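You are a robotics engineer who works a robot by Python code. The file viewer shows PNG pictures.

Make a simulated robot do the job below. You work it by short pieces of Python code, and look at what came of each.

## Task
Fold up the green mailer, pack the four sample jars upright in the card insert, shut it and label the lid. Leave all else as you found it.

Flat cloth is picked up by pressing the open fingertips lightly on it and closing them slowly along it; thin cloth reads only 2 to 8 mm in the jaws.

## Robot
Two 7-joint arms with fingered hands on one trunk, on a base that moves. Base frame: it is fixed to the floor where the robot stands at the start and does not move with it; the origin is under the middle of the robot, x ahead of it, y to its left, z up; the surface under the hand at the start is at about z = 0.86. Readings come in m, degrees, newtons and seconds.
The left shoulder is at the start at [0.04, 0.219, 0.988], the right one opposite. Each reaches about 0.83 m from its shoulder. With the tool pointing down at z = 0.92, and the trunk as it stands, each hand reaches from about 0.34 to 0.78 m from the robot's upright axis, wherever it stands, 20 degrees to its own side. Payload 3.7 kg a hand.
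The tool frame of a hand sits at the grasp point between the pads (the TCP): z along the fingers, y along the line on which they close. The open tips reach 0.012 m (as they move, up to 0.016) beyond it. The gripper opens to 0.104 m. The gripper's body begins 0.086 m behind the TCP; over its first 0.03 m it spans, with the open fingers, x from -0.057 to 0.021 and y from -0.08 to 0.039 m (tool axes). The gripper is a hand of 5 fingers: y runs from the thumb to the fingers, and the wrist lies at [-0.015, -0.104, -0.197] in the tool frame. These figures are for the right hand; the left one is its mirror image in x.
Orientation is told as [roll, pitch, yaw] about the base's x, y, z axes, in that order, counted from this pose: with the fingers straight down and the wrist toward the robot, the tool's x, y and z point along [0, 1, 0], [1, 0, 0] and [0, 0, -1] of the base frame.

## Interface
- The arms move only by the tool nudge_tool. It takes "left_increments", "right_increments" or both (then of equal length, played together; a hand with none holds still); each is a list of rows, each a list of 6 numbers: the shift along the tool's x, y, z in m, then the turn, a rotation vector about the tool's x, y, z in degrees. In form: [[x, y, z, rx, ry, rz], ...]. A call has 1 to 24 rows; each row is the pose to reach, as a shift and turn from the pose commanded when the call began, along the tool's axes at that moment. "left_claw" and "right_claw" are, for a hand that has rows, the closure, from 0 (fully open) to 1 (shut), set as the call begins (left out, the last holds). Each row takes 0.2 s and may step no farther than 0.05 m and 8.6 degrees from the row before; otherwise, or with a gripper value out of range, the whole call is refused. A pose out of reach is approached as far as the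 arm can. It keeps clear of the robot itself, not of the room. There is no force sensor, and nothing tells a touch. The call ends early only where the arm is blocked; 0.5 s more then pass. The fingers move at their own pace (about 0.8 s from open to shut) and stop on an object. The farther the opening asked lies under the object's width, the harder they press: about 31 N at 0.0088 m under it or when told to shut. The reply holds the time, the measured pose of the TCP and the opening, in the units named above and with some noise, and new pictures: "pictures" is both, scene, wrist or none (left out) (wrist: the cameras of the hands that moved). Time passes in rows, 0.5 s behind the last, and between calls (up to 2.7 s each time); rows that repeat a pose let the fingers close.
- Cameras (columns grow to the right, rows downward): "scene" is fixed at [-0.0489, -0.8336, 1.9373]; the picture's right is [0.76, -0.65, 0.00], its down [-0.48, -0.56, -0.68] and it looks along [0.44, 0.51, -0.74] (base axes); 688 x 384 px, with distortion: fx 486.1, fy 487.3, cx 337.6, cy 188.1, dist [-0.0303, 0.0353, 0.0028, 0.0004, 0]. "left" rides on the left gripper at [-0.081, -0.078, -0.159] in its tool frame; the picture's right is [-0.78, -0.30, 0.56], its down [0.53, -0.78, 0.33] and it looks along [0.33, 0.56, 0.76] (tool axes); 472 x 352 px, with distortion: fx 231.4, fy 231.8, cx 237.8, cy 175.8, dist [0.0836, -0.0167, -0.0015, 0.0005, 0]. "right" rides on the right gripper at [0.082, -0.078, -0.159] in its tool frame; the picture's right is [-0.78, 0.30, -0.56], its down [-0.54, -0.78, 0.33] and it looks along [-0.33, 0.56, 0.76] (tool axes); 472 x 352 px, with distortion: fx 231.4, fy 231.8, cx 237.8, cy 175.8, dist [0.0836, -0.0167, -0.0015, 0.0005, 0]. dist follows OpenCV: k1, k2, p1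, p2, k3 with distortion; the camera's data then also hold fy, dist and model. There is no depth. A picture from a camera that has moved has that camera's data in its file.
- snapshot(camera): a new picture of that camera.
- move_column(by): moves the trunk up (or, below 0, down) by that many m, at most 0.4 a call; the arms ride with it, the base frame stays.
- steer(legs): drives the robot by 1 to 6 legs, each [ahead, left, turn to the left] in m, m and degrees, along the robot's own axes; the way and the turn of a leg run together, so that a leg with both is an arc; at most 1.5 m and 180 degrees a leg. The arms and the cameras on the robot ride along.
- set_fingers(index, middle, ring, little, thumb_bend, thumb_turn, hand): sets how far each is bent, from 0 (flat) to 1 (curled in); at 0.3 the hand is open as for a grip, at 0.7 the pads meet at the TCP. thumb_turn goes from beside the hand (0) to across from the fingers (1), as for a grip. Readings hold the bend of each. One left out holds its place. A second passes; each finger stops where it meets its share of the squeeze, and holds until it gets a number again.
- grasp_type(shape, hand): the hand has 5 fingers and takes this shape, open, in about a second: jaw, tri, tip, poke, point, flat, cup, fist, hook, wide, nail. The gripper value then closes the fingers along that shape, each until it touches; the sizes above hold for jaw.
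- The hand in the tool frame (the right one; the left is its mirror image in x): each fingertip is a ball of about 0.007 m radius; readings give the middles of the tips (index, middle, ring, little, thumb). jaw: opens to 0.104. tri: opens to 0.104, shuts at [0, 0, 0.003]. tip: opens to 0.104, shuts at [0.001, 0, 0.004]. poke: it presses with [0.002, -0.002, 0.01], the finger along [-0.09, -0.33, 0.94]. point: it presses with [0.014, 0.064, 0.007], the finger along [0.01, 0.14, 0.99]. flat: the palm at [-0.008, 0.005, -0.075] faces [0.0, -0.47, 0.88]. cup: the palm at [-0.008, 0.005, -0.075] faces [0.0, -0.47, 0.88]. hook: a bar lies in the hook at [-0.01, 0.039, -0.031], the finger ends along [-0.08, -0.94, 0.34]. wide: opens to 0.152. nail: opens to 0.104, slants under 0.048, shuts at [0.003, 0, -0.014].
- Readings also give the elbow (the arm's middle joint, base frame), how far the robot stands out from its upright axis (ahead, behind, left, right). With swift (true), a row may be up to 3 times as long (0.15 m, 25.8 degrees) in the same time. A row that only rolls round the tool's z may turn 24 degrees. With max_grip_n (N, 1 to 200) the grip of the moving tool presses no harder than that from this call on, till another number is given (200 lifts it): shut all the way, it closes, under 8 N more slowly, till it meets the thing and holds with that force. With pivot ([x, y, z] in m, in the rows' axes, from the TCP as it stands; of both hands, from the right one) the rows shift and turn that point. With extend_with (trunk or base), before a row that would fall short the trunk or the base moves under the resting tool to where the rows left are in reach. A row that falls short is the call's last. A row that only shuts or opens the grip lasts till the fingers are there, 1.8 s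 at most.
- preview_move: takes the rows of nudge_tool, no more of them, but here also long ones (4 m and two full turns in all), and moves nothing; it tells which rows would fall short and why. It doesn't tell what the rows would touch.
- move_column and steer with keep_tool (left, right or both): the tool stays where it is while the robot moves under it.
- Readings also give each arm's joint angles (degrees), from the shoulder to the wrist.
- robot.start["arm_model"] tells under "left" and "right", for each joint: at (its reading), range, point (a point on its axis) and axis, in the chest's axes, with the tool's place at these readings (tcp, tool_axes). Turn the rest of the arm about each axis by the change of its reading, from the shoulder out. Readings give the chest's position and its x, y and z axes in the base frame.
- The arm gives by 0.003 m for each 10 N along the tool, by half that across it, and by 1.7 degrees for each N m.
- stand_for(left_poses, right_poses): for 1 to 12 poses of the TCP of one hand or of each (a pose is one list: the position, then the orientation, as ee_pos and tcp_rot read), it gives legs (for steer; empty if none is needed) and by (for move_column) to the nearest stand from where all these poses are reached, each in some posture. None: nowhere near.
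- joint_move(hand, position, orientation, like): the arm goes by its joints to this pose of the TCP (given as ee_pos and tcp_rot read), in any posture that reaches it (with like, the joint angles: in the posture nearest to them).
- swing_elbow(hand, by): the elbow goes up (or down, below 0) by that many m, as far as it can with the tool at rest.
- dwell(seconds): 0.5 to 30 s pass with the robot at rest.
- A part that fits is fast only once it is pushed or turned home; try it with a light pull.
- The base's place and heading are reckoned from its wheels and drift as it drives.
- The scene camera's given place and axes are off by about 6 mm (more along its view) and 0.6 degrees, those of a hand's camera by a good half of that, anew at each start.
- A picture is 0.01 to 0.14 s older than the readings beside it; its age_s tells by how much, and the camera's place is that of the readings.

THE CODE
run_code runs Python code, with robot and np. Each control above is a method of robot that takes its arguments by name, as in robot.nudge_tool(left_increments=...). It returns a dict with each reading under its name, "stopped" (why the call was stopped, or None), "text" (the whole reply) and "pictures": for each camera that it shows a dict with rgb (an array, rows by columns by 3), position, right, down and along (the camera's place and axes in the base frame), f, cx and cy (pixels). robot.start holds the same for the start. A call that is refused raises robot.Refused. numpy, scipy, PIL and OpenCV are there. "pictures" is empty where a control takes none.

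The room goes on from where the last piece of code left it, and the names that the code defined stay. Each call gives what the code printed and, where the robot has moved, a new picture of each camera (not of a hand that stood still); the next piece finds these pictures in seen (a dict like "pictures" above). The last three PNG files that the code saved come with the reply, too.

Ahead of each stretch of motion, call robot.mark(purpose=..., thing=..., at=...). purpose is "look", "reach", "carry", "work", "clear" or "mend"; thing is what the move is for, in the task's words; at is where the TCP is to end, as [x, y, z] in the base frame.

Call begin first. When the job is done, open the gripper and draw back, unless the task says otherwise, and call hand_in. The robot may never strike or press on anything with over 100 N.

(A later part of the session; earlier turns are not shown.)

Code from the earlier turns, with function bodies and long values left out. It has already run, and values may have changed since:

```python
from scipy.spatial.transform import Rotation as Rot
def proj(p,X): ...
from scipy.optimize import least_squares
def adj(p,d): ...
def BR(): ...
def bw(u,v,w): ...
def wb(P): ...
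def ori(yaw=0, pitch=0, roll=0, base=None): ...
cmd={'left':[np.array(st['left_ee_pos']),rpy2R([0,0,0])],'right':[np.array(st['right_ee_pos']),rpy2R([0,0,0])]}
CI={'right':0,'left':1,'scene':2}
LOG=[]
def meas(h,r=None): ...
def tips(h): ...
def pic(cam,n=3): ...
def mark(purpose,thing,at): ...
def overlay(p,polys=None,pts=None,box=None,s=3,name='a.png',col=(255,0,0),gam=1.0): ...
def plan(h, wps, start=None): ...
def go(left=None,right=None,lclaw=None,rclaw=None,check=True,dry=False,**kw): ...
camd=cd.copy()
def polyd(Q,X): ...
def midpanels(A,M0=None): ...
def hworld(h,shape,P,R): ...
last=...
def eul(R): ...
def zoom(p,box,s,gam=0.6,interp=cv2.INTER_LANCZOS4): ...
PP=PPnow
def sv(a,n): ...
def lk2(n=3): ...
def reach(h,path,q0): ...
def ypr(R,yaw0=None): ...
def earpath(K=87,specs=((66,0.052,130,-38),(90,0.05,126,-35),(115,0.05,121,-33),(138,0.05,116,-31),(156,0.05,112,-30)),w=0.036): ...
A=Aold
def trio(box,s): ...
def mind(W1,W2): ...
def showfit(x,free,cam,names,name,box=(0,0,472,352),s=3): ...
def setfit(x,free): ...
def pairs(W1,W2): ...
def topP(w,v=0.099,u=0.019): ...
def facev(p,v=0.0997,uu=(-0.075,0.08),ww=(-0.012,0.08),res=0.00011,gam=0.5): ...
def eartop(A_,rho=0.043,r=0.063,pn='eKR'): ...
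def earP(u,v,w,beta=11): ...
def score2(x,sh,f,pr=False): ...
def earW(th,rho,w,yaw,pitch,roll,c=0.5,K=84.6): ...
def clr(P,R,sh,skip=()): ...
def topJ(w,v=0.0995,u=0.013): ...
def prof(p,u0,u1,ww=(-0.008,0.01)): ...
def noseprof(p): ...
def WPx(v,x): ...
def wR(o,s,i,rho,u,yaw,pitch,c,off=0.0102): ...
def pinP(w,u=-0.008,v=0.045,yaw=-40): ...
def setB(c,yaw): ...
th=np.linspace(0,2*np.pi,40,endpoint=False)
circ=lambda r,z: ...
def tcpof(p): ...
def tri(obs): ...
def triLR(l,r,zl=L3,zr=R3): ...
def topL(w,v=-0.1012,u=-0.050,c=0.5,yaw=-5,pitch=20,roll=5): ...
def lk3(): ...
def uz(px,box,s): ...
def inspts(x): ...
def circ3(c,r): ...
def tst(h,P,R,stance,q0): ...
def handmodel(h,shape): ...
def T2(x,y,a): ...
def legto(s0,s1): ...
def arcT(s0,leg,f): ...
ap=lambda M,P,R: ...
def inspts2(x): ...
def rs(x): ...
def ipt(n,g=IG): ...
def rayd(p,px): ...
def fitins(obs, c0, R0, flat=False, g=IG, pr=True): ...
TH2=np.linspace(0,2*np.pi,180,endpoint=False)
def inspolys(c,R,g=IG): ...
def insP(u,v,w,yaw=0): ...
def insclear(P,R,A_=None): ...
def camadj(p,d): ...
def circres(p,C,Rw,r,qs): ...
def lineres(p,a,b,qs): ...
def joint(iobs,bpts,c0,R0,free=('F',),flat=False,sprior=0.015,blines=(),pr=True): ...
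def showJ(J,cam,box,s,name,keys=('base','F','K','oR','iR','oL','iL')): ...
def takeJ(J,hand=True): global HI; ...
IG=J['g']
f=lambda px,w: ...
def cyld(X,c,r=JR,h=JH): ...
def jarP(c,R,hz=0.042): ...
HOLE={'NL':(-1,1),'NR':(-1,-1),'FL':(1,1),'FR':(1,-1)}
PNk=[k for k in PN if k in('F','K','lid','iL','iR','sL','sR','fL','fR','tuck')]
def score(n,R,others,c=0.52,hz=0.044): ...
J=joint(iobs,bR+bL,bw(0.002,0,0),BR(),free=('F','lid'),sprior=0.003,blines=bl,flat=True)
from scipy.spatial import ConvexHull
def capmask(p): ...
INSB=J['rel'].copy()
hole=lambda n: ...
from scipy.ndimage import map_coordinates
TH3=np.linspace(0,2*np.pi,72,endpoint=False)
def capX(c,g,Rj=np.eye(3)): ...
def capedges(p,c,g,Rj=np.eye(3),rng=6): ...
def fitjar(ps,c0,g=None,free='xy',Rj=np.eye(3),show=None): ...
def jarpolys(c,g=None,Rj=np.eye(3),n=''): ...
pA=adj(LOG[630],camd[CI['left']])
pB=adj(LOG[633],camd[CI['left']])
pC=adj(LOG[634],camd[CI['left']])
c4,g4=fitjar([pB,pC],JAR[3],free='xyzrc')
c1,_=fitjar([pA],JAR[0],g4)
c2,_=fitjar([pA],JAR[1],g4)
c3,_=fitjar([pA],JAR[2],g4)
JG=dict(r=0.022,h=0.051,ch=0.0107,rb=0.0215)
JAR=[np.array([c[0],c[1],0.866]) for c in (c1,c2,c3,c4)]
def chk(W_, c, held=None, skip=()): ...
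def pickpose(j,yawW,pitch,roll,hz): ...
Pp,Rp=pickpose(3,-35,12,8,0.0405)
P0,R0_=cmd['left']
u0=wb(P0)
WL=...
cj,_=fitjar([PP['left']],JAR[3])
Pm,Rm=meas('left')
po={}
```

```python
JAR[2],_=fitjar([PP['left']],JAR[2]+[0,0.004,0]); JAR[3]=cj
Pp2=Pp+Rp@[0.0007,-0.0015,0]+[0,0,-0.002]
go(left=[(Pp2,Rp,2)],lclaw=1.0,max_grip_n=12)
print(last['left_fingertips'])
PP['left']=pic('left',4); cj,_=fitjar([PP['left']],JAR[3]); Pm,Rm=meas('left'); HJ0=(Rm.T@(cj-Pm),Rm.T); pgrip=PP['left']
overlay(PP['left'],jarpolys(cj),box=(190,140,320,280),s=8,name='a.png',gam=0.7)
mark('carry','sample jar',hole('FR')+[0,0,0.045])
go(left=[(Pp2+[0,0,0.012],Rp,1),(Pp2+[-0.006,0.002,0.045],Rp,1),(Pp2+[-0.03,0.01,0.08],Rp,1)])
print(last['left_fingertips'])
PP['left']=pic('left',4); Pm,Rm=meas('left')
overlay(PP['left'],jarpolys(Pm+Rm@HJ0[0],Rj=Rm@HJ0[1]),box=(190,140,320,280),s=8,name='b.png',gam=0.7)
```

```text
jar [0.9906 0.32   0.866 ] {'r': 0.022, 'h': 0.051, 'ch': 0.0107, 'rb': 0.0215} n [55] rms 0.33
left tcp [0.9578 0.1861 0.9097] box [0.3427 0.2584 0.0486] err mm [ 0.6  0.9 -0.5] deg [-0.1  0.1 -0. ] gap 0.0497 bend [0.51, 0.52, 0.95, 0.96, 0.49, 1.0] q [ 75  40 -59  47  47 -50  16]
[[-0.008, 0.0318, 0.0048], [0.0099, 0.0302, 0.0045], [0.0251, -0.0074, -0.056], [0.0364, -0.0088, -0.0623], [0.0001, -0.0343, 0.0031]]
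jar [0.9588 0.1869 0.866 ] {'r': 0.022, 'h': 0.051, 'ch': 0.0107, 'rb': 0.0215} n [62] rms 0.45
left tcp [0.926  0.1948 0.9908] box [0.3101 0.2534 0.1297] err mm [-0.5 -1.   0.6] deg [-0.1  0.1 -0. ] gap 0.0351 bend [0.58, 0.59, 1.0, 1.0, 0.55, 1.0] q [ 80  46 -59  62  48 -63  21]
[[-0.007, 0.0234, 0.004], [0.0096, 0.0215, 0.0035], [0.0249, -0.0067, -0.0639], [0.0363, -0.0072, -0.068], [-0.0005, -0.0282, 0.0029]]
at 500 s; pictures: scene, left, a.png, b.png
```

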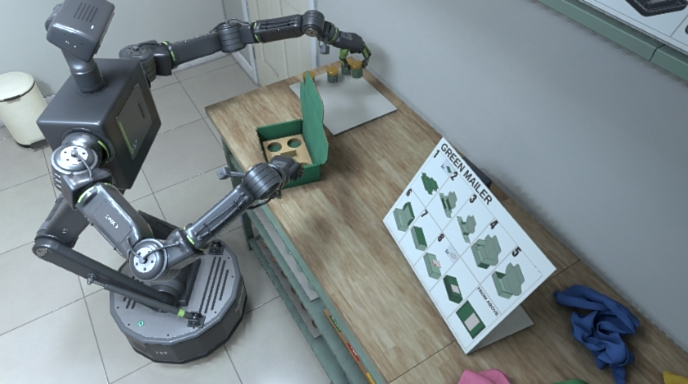

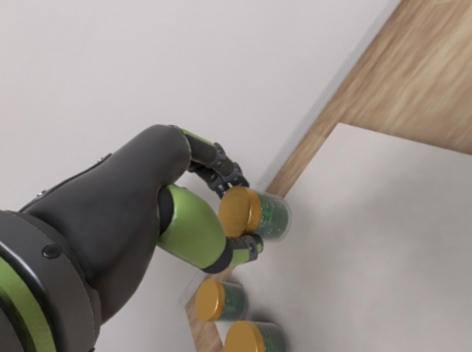

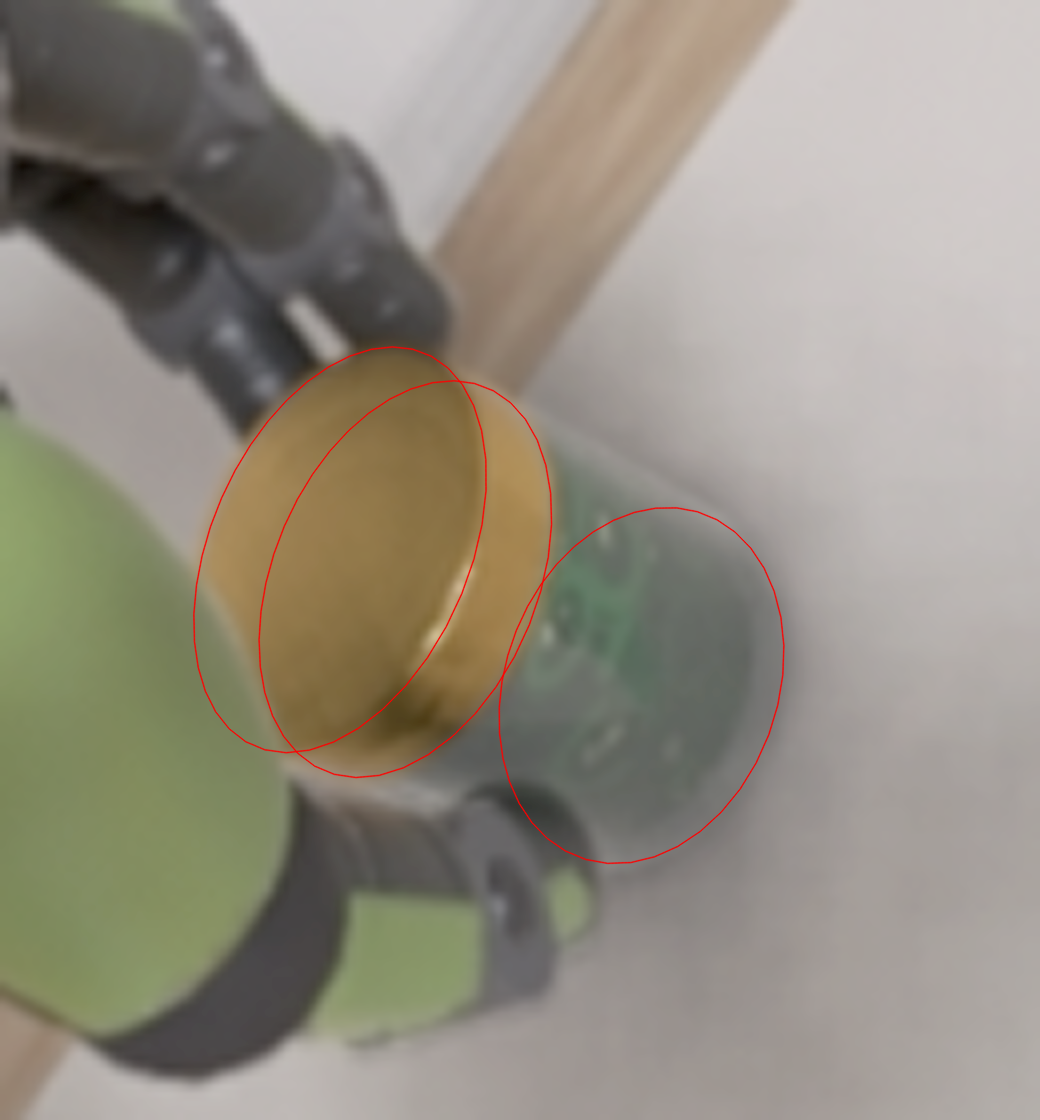

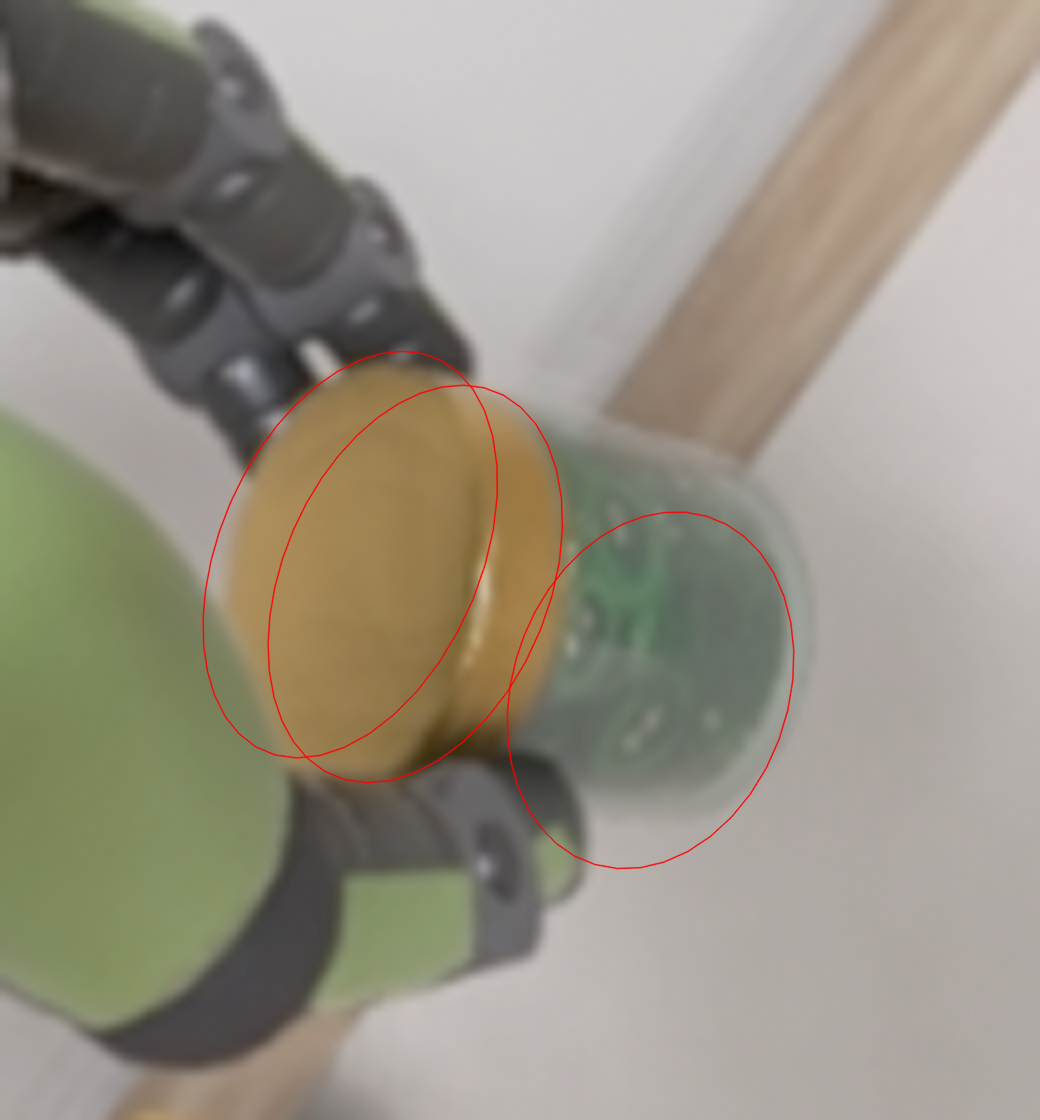

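```python
def bodyX(c,g,Rj):
    ring=lambda r,z:np.c_[r*np.cos(TH2),r*np.sin(TH2),np.full(len(TH2),z)]
    return c+np.vstack([ring(g['rb']-0.0025,0),ring(g['rb']-0.0007,0.0008),ring(g['rb'],0.0025),ring(g['rb'],g['h']-g['ch']-0.002)])@Rj.T
def hulld(Q,qs):
    H=ConvexHull(Q).equations; return [float((H[:,:2]@q+H[:,2]).max()) for q in qs]
def fitheld(views,c0,Rj0,g=None,zprior=None,pr=True):
    # views: (picture,[body outline px]); pose turns about the cap's middle
    g=dict(g or JG); piv=np.array([0,0,0.043]); c,Rj=np.array(c0),Rj0.copy()
    for rng in (8,5,3):
        E=[capedges(p,c,g,Rj,rng) for p,_ in views]
        def unp(x): R2=Rot.from_rotvec([x[3],x[4],0],degrees=True).as_matrix()@Rj; return c+Rj@piv+x[:3]-R2@piv,R2
        def rs(x):
            c2,R2=unp(x); r=[]
            for (p,bq),e in zip(views,E):
                Q=proj(p,capX(c2,g,R2)); r+=[0.5*float((q-Q[i])@n) for i,q,n in e]
                if len(bq): r+=hulld(proj(p,bodyX(c2,g,R2)),bq)
            return np.r_[r,(c2+R2@piv-(c0+Rj0@piv))/0.004]
        s_=least_squares(rs,np.zeros(5),x_scale=[.001]*3+[1,1],loss='soft_l1',f_scale=0.5); c,Rj=unp(s_.x)
    if pr: print('bottom',np.round(wb(c),4),'axis',np.round(np.degrees(BR().T@Rj[:,2])[:2],1),'n',[len(e) for e in E],'rms',round(float(np.sqrt(np.mean(s_.fun**2))),2),np.round(s_.fun[-3-len(views[-1][1]):],1))
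    return c,Rj
Z8=lambda pxs,bx=(190,140),s=8:[uz(q,bx,s) for q in pxs]
Pm,Rm=meas('left')
Rj0=Rot.from_rotvec(Rm[:,0]*-10,degrees=True).as_matrix()
cH,RH=fitheld([(PP['left'],Z8([(560,410),(650,433),(740,462),(790,512),(816,620),(790,738),(720,806),(640,820)]))],Pm+Rm@HJ0[0]+[0,0,0.043]-Rj0@[0,0,0.043],Rj0)
HJ=(Rm.T@(cH-Pm),Rm.T@RH); print('in tool: bottom',np.round(HJ[0],4),'axis',np.round(HJ[1][:,2],3),'cap mid',np.round(HJ[0]+HJ[1][:,2]*0.0455,4))
a=HJ[1][:,2]; print('upright at pitch',np.degrees(np.arctan2(a[1],-a[2])).round(1),'roll',np.degrees(np.arcsin(a[0])).round(1))
overlay(PP['left'],jarpolys(cH,Rj=RH),box=(190,140,320,280),s=8,name='a.png',gam=0.7)
for j in (1,2): 
    c_,_=fitjar([PP['left']],JAR[j]); JAR[j]=(JAR[j]+c_)/2 if j==2 else c_
```

```text
bottom [0.313  0.2469 0.0853] axis [-4.2  9.7] n [72] rms 0.45 [-0.2  0.   0.1  0.3 -0.   0.6  0.6  0.9 -0.2 -0.  -0.4]
in tool: bottom [-0.0119 -0.0051  0.0431] axis [ 0.285  0.101 -0.953] cap mid [ 0.0011 -0.0005 -0.0003]
upright at pitch 6.0 roll 16.6
jar [0.9175 0.3129 0.866 ] {'r': 0.022, 'h': 0.051, 'ch': 0.0107, 'rb': 0.0215} n [39] rms 0.27
jar [0.9905 0.3176 0.866 ] {'r': 0.022, 'h': 0.051, 'ch': 0.0107, 'rb': 0.0215} n [76] rms 0.42
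at 500 s; pictures: a.png
```

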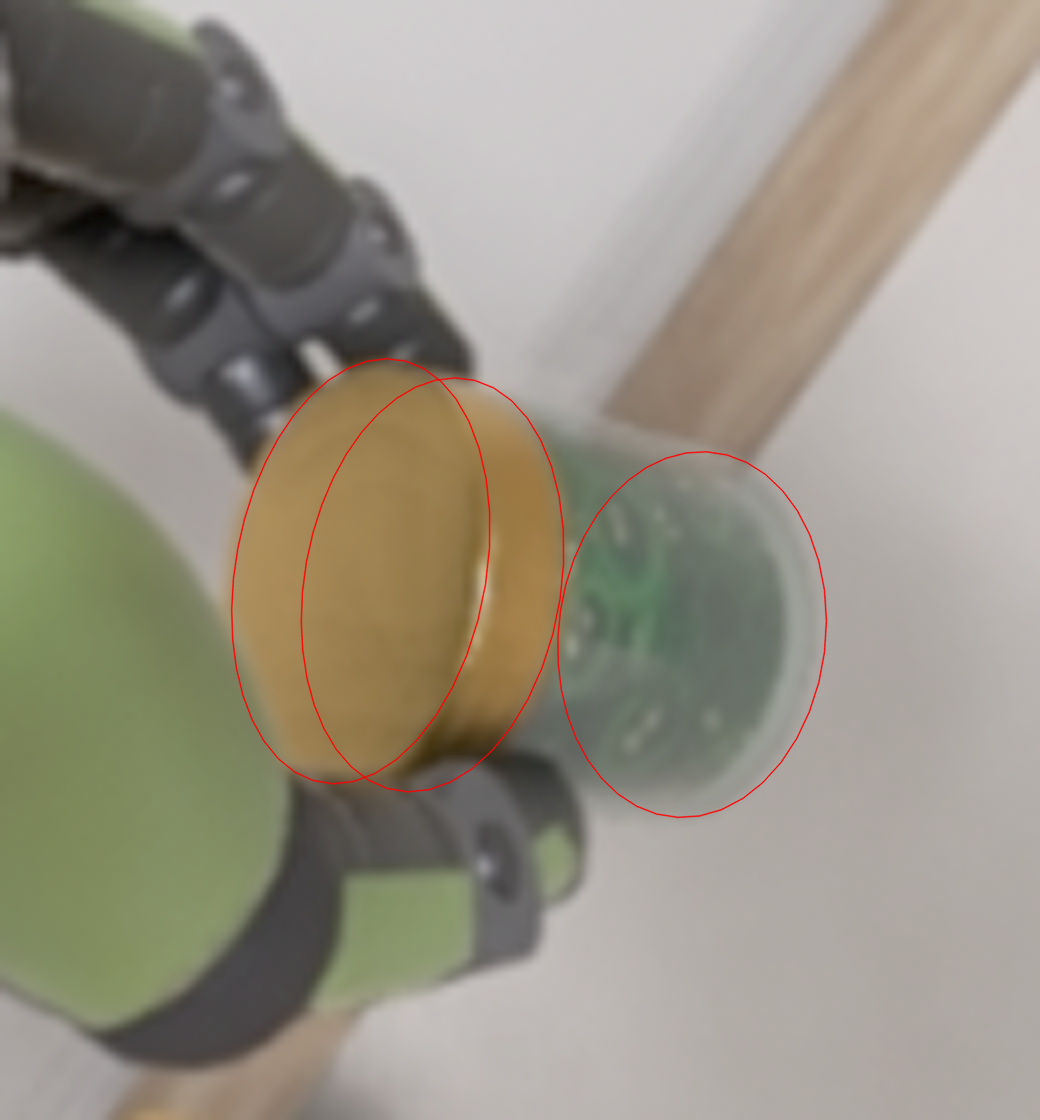

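```python
def jarT(cb,yaw,HJ_=None):
    h0,h1=HJ_ or HJ; a=h1[:,2]; R=ori(yaw,np.degrees(np.arctan2(a[1],-a[2])),np.degrees(np.arcsin(a[0])))
    w=R@a; ax=np.cross(w,[0,0,1]); R=Rot.from_rotvec(ax).as_matrix()@R
    return np.array(cb)-R@h0,R
def fin(n,yaw,others=(),c=0.52):
    P,R=jarT(hole(n),yaw); W_=hworld('left',('tri',c),P,R); X=np.vstack(list(W_.values())); PN=midpanels(A)
    return sorted([(round(float((polyd(PN[k],X[:,:3])-X[:,3]-0.0015).min())*1000,1),k) for k in PNk]+[(round(float(cyld(X,hole(m)).min())*1000,1),m) for m in others])[:2]
for n in ['FL','FR','NL']: print(n,[(y_,fin(n,y_)[0]) for y_ in range(-60,-29,5)])
H=wb(hole('FL'))
WL=[(*jarT(bw(0.20,0.262,0.088),-22),0.045),(*jarT(bw(0.085,0.245,0.088),-36),0.045),(*jarT(bw(0.018,0.17,0.088),-47),0.04),(*jarT(bw(H[0]-0.012,H[1]+0.02,0.086),-52),0.035),(*jarT(bw(H[0]-0.004,H[1],0.068),-52),1),(*jarT(bw(H[0]-0.001,H[1],0.027),-52),2)]
chk(WL,0.62,held=HJ,skip=(3,))
```

```text
FL [(-60, (5.0, 'iL')), (-55, (5.9, 'K')), (-50, (4.3, 'K')), (-45, (2.9, 'K')), (-40, (1.8, 'K')), (-35, (0.9, 'K')), (-30, (0.2, 'K'))]
FR [(-60, (-7.2, 'iR')), (-55, (-6.4, 'iR')), (-50, (-5.3, 'iR')), (-45, (-3.9, 'iR')), (-40, (-2.3, 'iR')), (-35, (-0.7, 'iR')), (-30, (0.2, 'K'))]
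NL [(-60, (5.0, 'iL')), (-55, (6.4, 'F')), (-50, (4.3, 'F')), (-45, (2.6, 'F')), (-40, (1.0, 'F')), (-35, (-0.2, 'F')), (-30, (-1.2, 'F'))]
68tuck 60tuck 65J1 64J1 53fL 43fL 25fL 27fL 43fL 21sL 18sL 18sL 18lid 14lid 11lid
('48 45 42 41 32 24 20 16 13 15 17 20 23 23 23', array([ 80,  50, -79, 121,  47, -72,  38]))
at 500 s; pictures: none, as the robot has not moved
```

```python
WL[-1]=(*jarT(bw(H[0]-0.001,H[1],0.027),-55),2)
mark('carry','sample jar',jarT(hole('FL'),-55)[0])
go(left=WL)
lk2(6); print(last['left_fingertips'])
sv(zoom(PP['left'],(190,140,320,280),8,0.6),'a.png'); sv(zoom(PP['right'],(140,40,260,170),9,0.6),'c.png'); sv(zoom(PP['left'],(0,0,472,352),3,0.7),'b.png')
```

```text
left tcp [0.5935 0.128  0.9323] box [0.0332 0.0576 0.0712] err mm [ 0.8  1.6 -0.8] deg [ 0.3  0.  -0.2] gap 0.0345 bend [0.58, 0.59, 1.0, 1.0, 0.55, 1.0] q [ 70  49 -66 121  47 -76  29]
[[-0.0078, 0.0223, 0.0038], [0.0096, 0.0215, 0.0035], [0.0245, -0.0037, -0.0652], [0.0372, -0.0053, -0.0711], [-0.0005, -0.0282, 0.0029]]
at 504 s; pictures: scene, left, a.png, c.png, b.png
```

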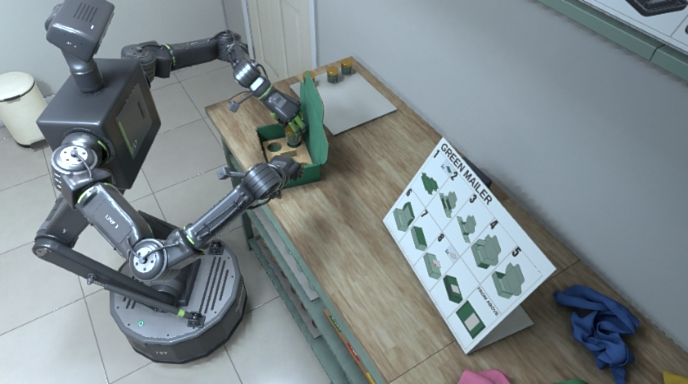

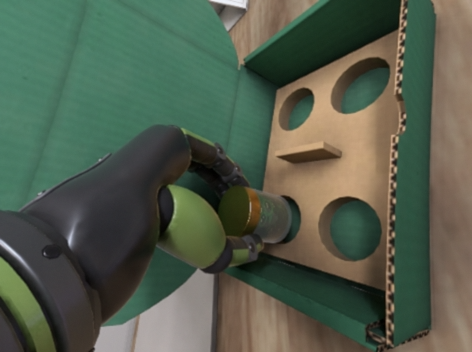

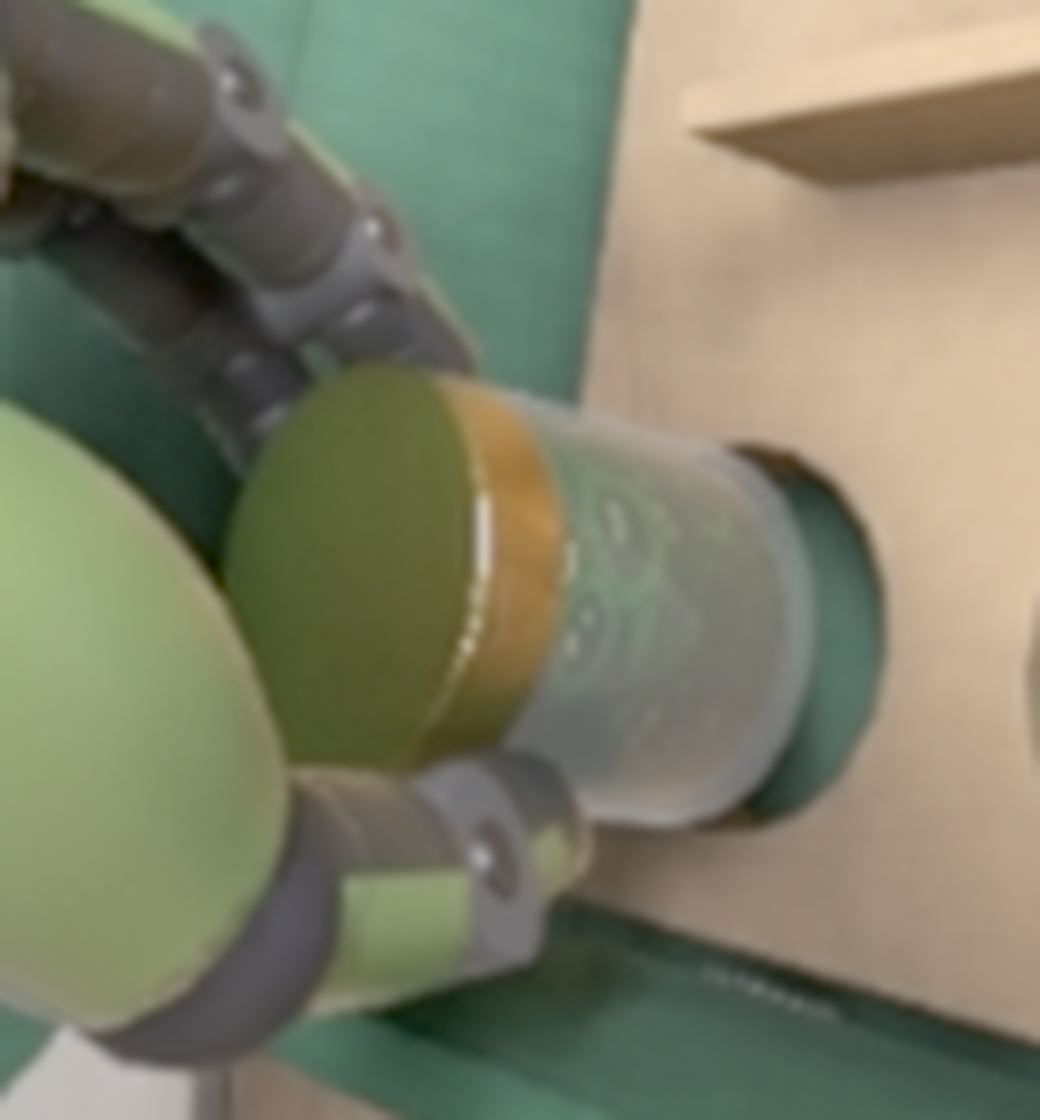

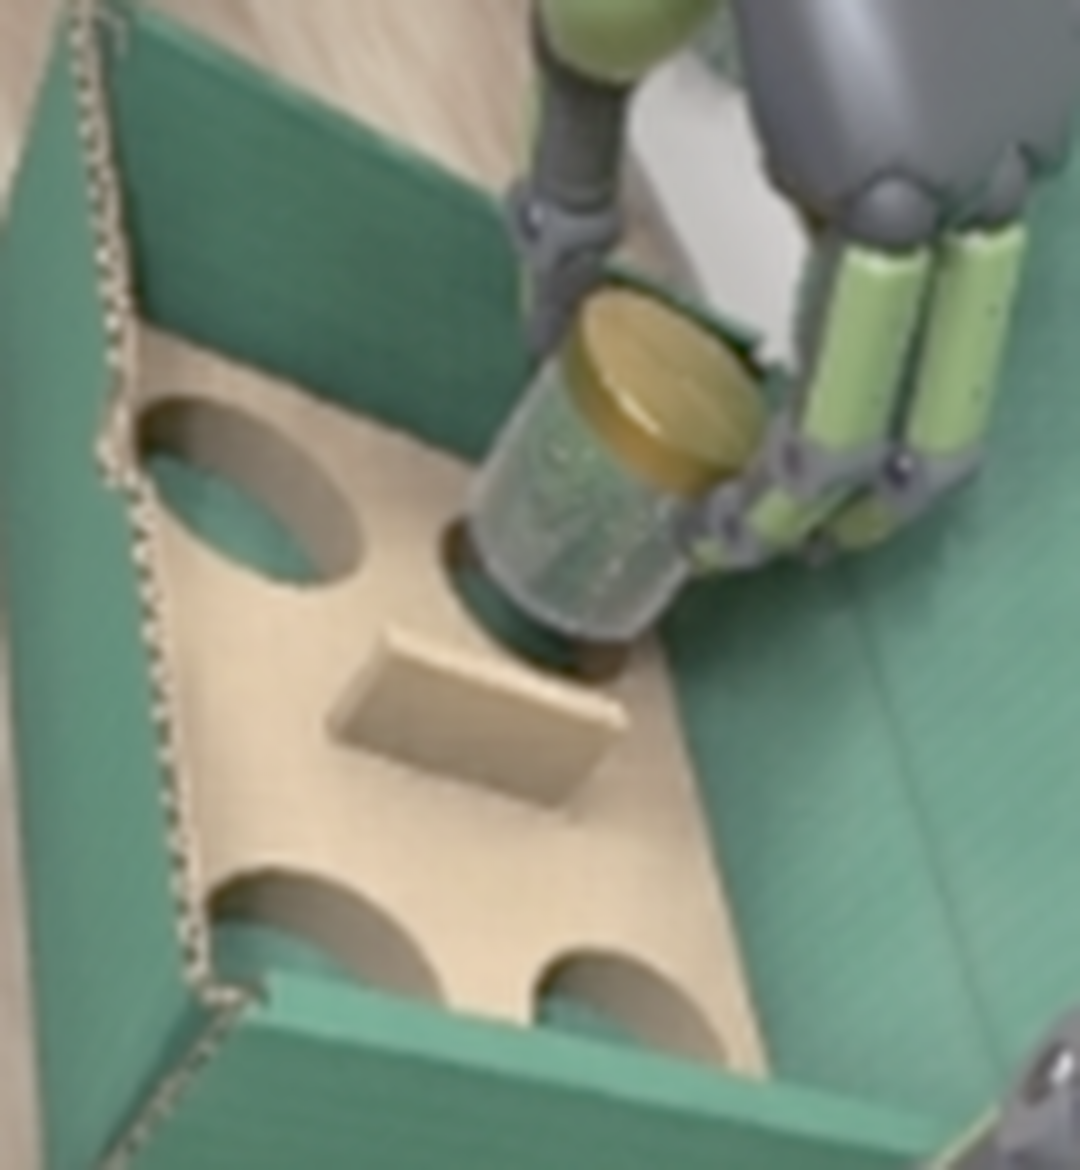

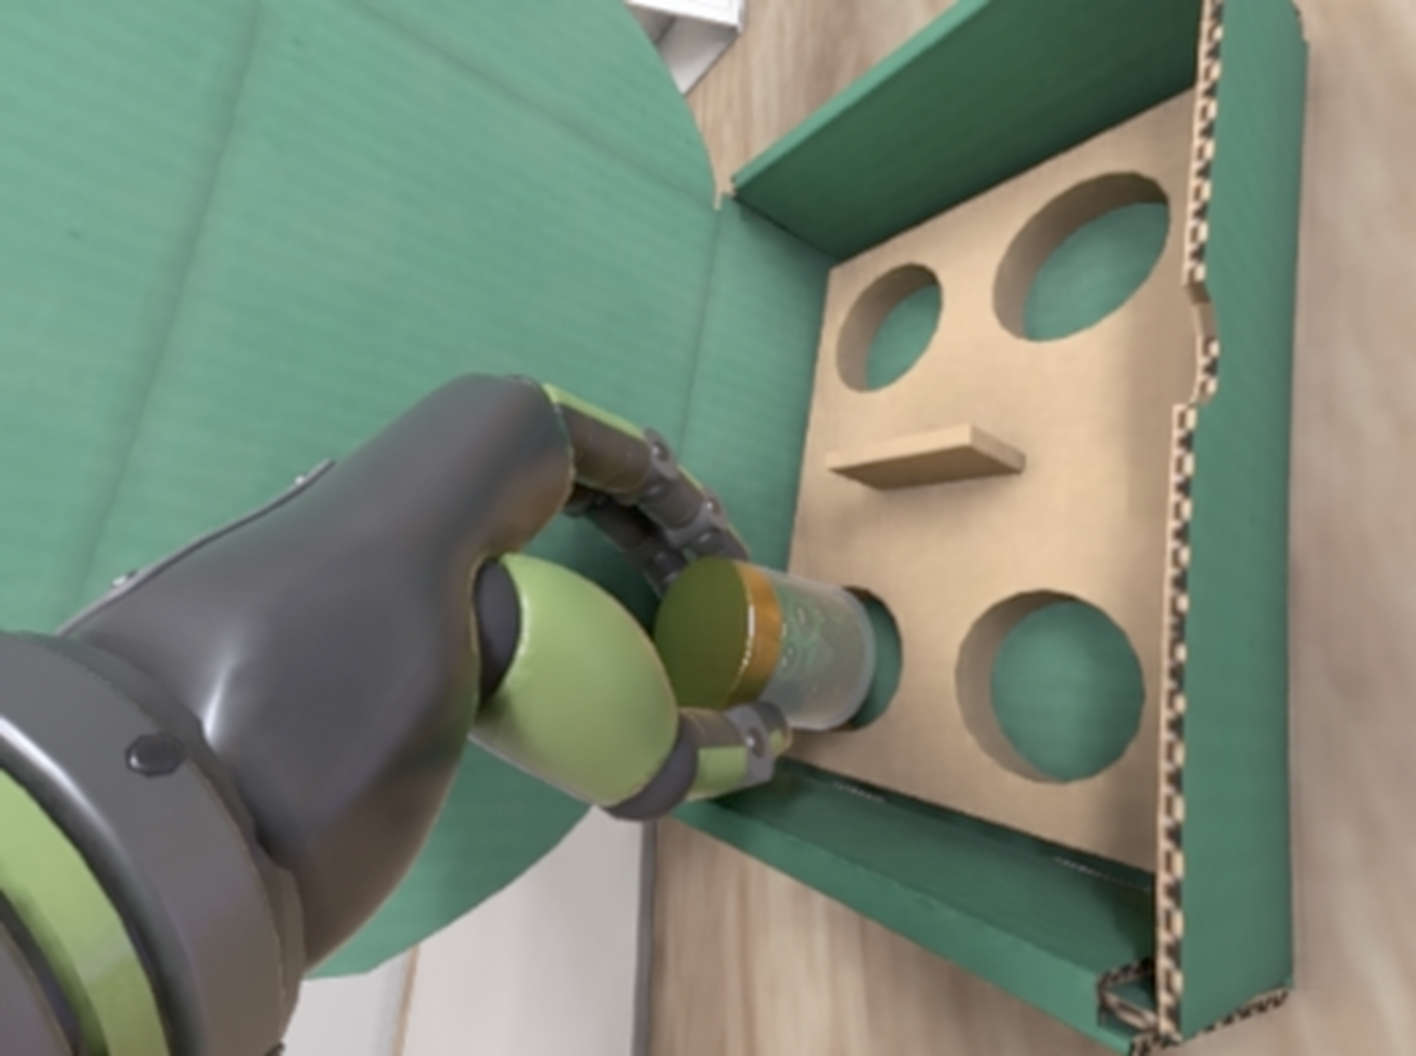

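```python
def localize(p,obs):
    # shift/turn the camera so that the insert's holes fit; obs: [(hole,[px...])] in raw pixels
    def rs(d):
        q=camadj(p,d); r=[]
        for n,qs in obs: r+=circres(q,hole(n)+[0,0,IG['t']],BR(),IG['r'],qs)
        return np.r_[r,d[:3]/0.003,d[3:]/0.4]
    s_=least_squares(rs,np.zeros(6),x_scale=[.001]*3+[.2]*3,loss='soft_l1',f_scale=0.6)
    print('cam',np.round(BR().T@s_.x[:3]*1000,1),np.round(BR().T@s_.x[3:],2),'rms',round(float(np.sqrt(np.mean(s_.fun[:-6]**2))),2)); return camadj(p,s_.x)
def fitman(views,c0,Rj0,tilt_sig=3.0,g=None):
    g=g or JG; piv=np.array([0,0,0.043])
    def unp(x): R2=Rot.from_rotvec([x[3],x[4],0],degrees=True).as_matrix()@Rj0; return c0+Rj0@piv+x[:3]-R2@piv,R2
    def rs(x):
        c2,R2=unp(x); r=[]
        for p,cq,bq in views:
            if len(cq): r+=hulld(proj(p,capX(c2,g,R2)),cq)
            if len(bq): r+=hulld(proj(p,bodyX(c2,g,R2)),bq)
        return np.r_[r,x[:3]/0.005,x[3:]/tilt_sig]
    s_=least_squares(rs,np.zeros(5),x_scale=[.001]*3+[1,1],loss='soft_l1',f_scale=0.6); c,Rj=unp(s_.x)
    print('bottom',np.round(wb(c),4),'axis',np.round(np.degrees(BR().T@Rj[:,2])[:2],1),np.round(s_.fun[:-5],1)); return c,Rj
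Z3=lambda pxs:Z8(pxs,(0,0),3); Z9=lambda pxs:Z8(pxs,(140,40),9)
pL=localize(PP['left'],[('FL',Z8([(740,442),(820,468),(875,560),(888,650),(860,760),(770,826)])),('NL',Z3([(955,680),(1040,589),(1144,700),(1062,785)])),('NR',Z3([(993,295),(1130,171),(1170,215),(1040,342)])),('FR',Z3([(836,360),(915,263),(943,300),(865,392)]))])
pR=localize(PP['right'],[('FL',Z9([(441,545),(470,615),(520,660),(630,662)])),('NL',Z9([(138,410),(185,395),(367,545),(310,590)])),('NR',Z9([(275,866),(210,895),(440,990)])),('FR',Z9([(590,948),(533,1000),(725,1050)]))])
Pm,Rm=meas('left'); print('expected',np.round(wb(Pm+Rm@HJ[0]),4),'hole',np.round(wb(hole('FL')),4))
vL=(pL,Z8([(380,363),(300,400),(235,510),(224,580),(555,490),(566,580),(540,690)]),Z8([(520,395),(640,420),(735,455),(790,510),(816,620),(790,740),(720,815),(650,829),(590,818)]))
vR=(pR,Z9([(620,283),(580,310),(562,360),(600,440),(680,497),(765,420),(700,325)]),Z9([(555,355),(480,470),(466,520),(500,590),(600,643),(650,625),(690,565)]))
fitman([vL],Pm+Rm@HJ[0],Rm@HJ[1])
cH,RH=fitman([vL,vR],Pm+Rm@HJ[0],Rm@HJ[1])
po=jarpolys(cH,Rj=RH); po['h']=circ3(hole('FL')+[0,0,IG['t']],IG['r'])
overlay(pL,po,box=(190,140,320,280),s=8,name='a.png',gam=0.6); overlay(pR,po,box=(170,60,240,130),s=12,name='b.png',gam=0.6); print(IG)
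```

```text
cam [ 1.   0.2 -0.4] [-0.03 -0.07  0.19] rms 0.58
cam [-0.1 -0.3  0.1] [-0.02  0.01  0.05] rms 0.26
expected [0.0336 0.0589 0.0262] hole [0.0339 0.0571 0.    ]
bottom [0.0299 0.0581 0.0296] axis [-0.7  0.4] [-0.4  0.2  0.2 -0.2 -0.2  0.2  0.2  0.4  1.2  0.4  0.1 -0.7 -0.3  0.4
  0.8  0.1]
bottom [0.0313 0.0579 0.0281] axis [-0.7  0.1] [-0.3  0.5  0.7  0.4 -0.5  0.1  0.3  0.3  1.3  0.5  0.2 -0.5  0.   0.8
  1.1  0.5  0.7  0.2 -0.2  0.3  0.1 -0.7 -0.1  0.1  0.   0.4  1.1  1.
  1.1  0.5]
{'a': np.float64(0.09281029991335603), 'b': np.float64(0.06329325682458324), 't': np.float64(0.016640480667496065), 'hu': np.float64(0.0321914060531918), 'hv': np.float64(0.05843978329656356), 'tl': np.float64(0.024762620040916766), 'th': np.float64(0.02595122580288077), 'r': np.float64(0.022979711397970753), 'tt': np.float64(0.0024762620040916766)}
at 504 s; pictures: a.png, b.png
```

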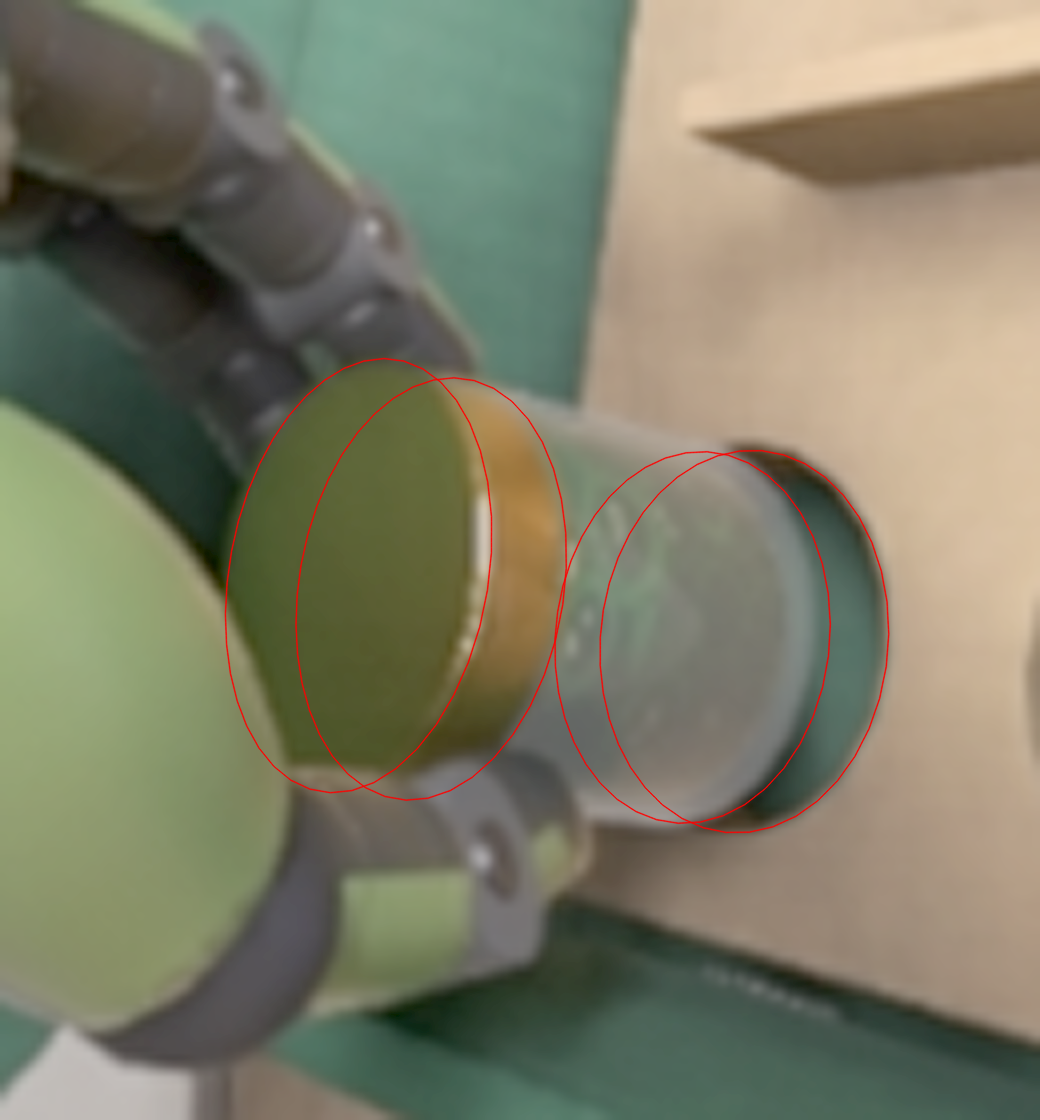

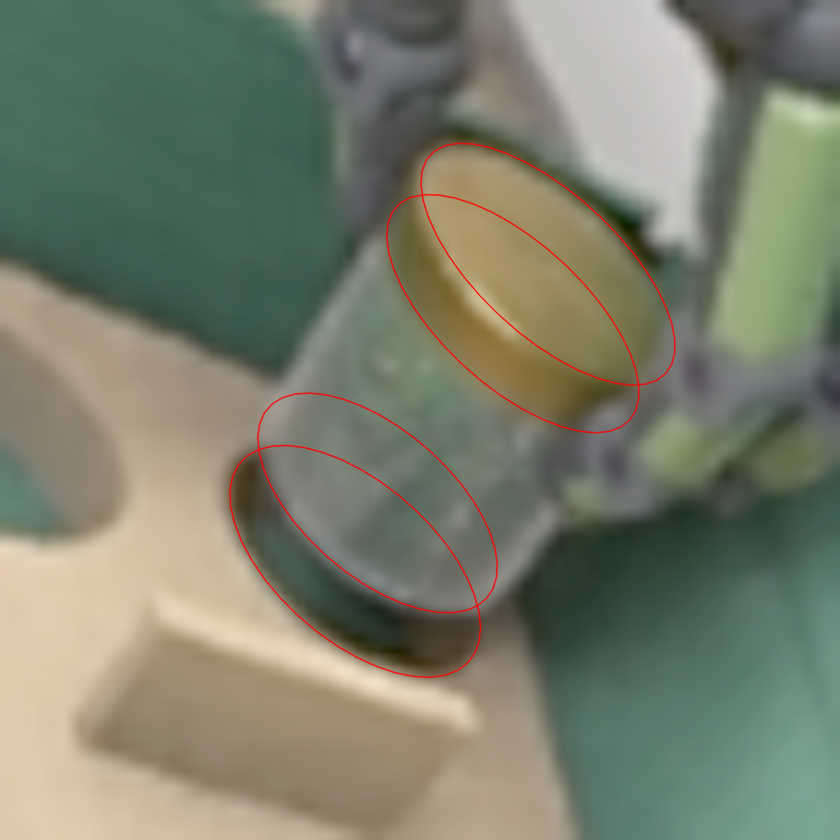

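```python
Pm,Rm=meas('left'); HJ=(Rm.T@(cH-Pm),Rm.T@RH)
def jarnow(): Pm,Rm=meas('left'); return Pm+Rm@HJ[0]
def lower(n,yaw,w,rows=1,gain=0.7):
    P,R=jarT(hole(n)+[0,0,w],yaw); e=meas('left')[0]-cmd['left'][0]; e[2]=0
    go(left=[(P-gain*e,R,rows)]); d=BR().T@(jarnow()-hole(n))*1000; print('  jar vs hole mm',np.round(d,1)); return d
d=lower('FL',-55,0.0195,2)
if np.hypot(d[0],d[1])>0.9: d=lower('FL',-55,0.018,1,1.0)
d=lower('FL',-55,0.008,2,1.0)
lk2(3); sv(zoom(PP['left'],(190,140,320,280),8,0.6),'a.png'); sv(zoom(PP['right'],(140,40,260,170),9,0.6),'b.png')
```

```text
left tcp [0.5968 0.1256 0.923 ] box [0.0372 0.0567 0.0619] err mm [ 1.5  1.1 -0.7] deg [ 0.  -0.1  0. ] gap 0.0345 bend [0.58, 0.59, 1.0, 1.0, 0.55, 1.0] q [ 69  49 -66 120  47 -74  28]
  jar vs hole mm [ 1.   0.  18.8]
left tcp [0.5942 0.1256 0.92  ] box [0.0348 0.0557 0.0589] err mm [ 0.1  0.1 -2.2] deg [-0.1 -0.1 -0.1] gap 0.0345 bend [0.58, 0.59, 1.0, 1.0, 0.55, 1.0] q [ 68  49 -66 120  46 -74  29]
  jar vs hole mm [-1.4 -1.1 15.8]
left tcp [0.5954 0.1267 0.9106] box [0.0355 0.0572 0.0495] err mm [-0.7  0.5 -1.6] deg [-0.1 -0.1 -0.1] gap 0.0348 bend [0.58, 0.59, 1.0, 1.0, 0.55, 1.0] q [ 68  49 -68 120  45 -72  29]
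  jar vs hole mm [-0.7  0.4  6.4]
at 507 s; pictures: scene, left, c.png, a.png, b.png
```

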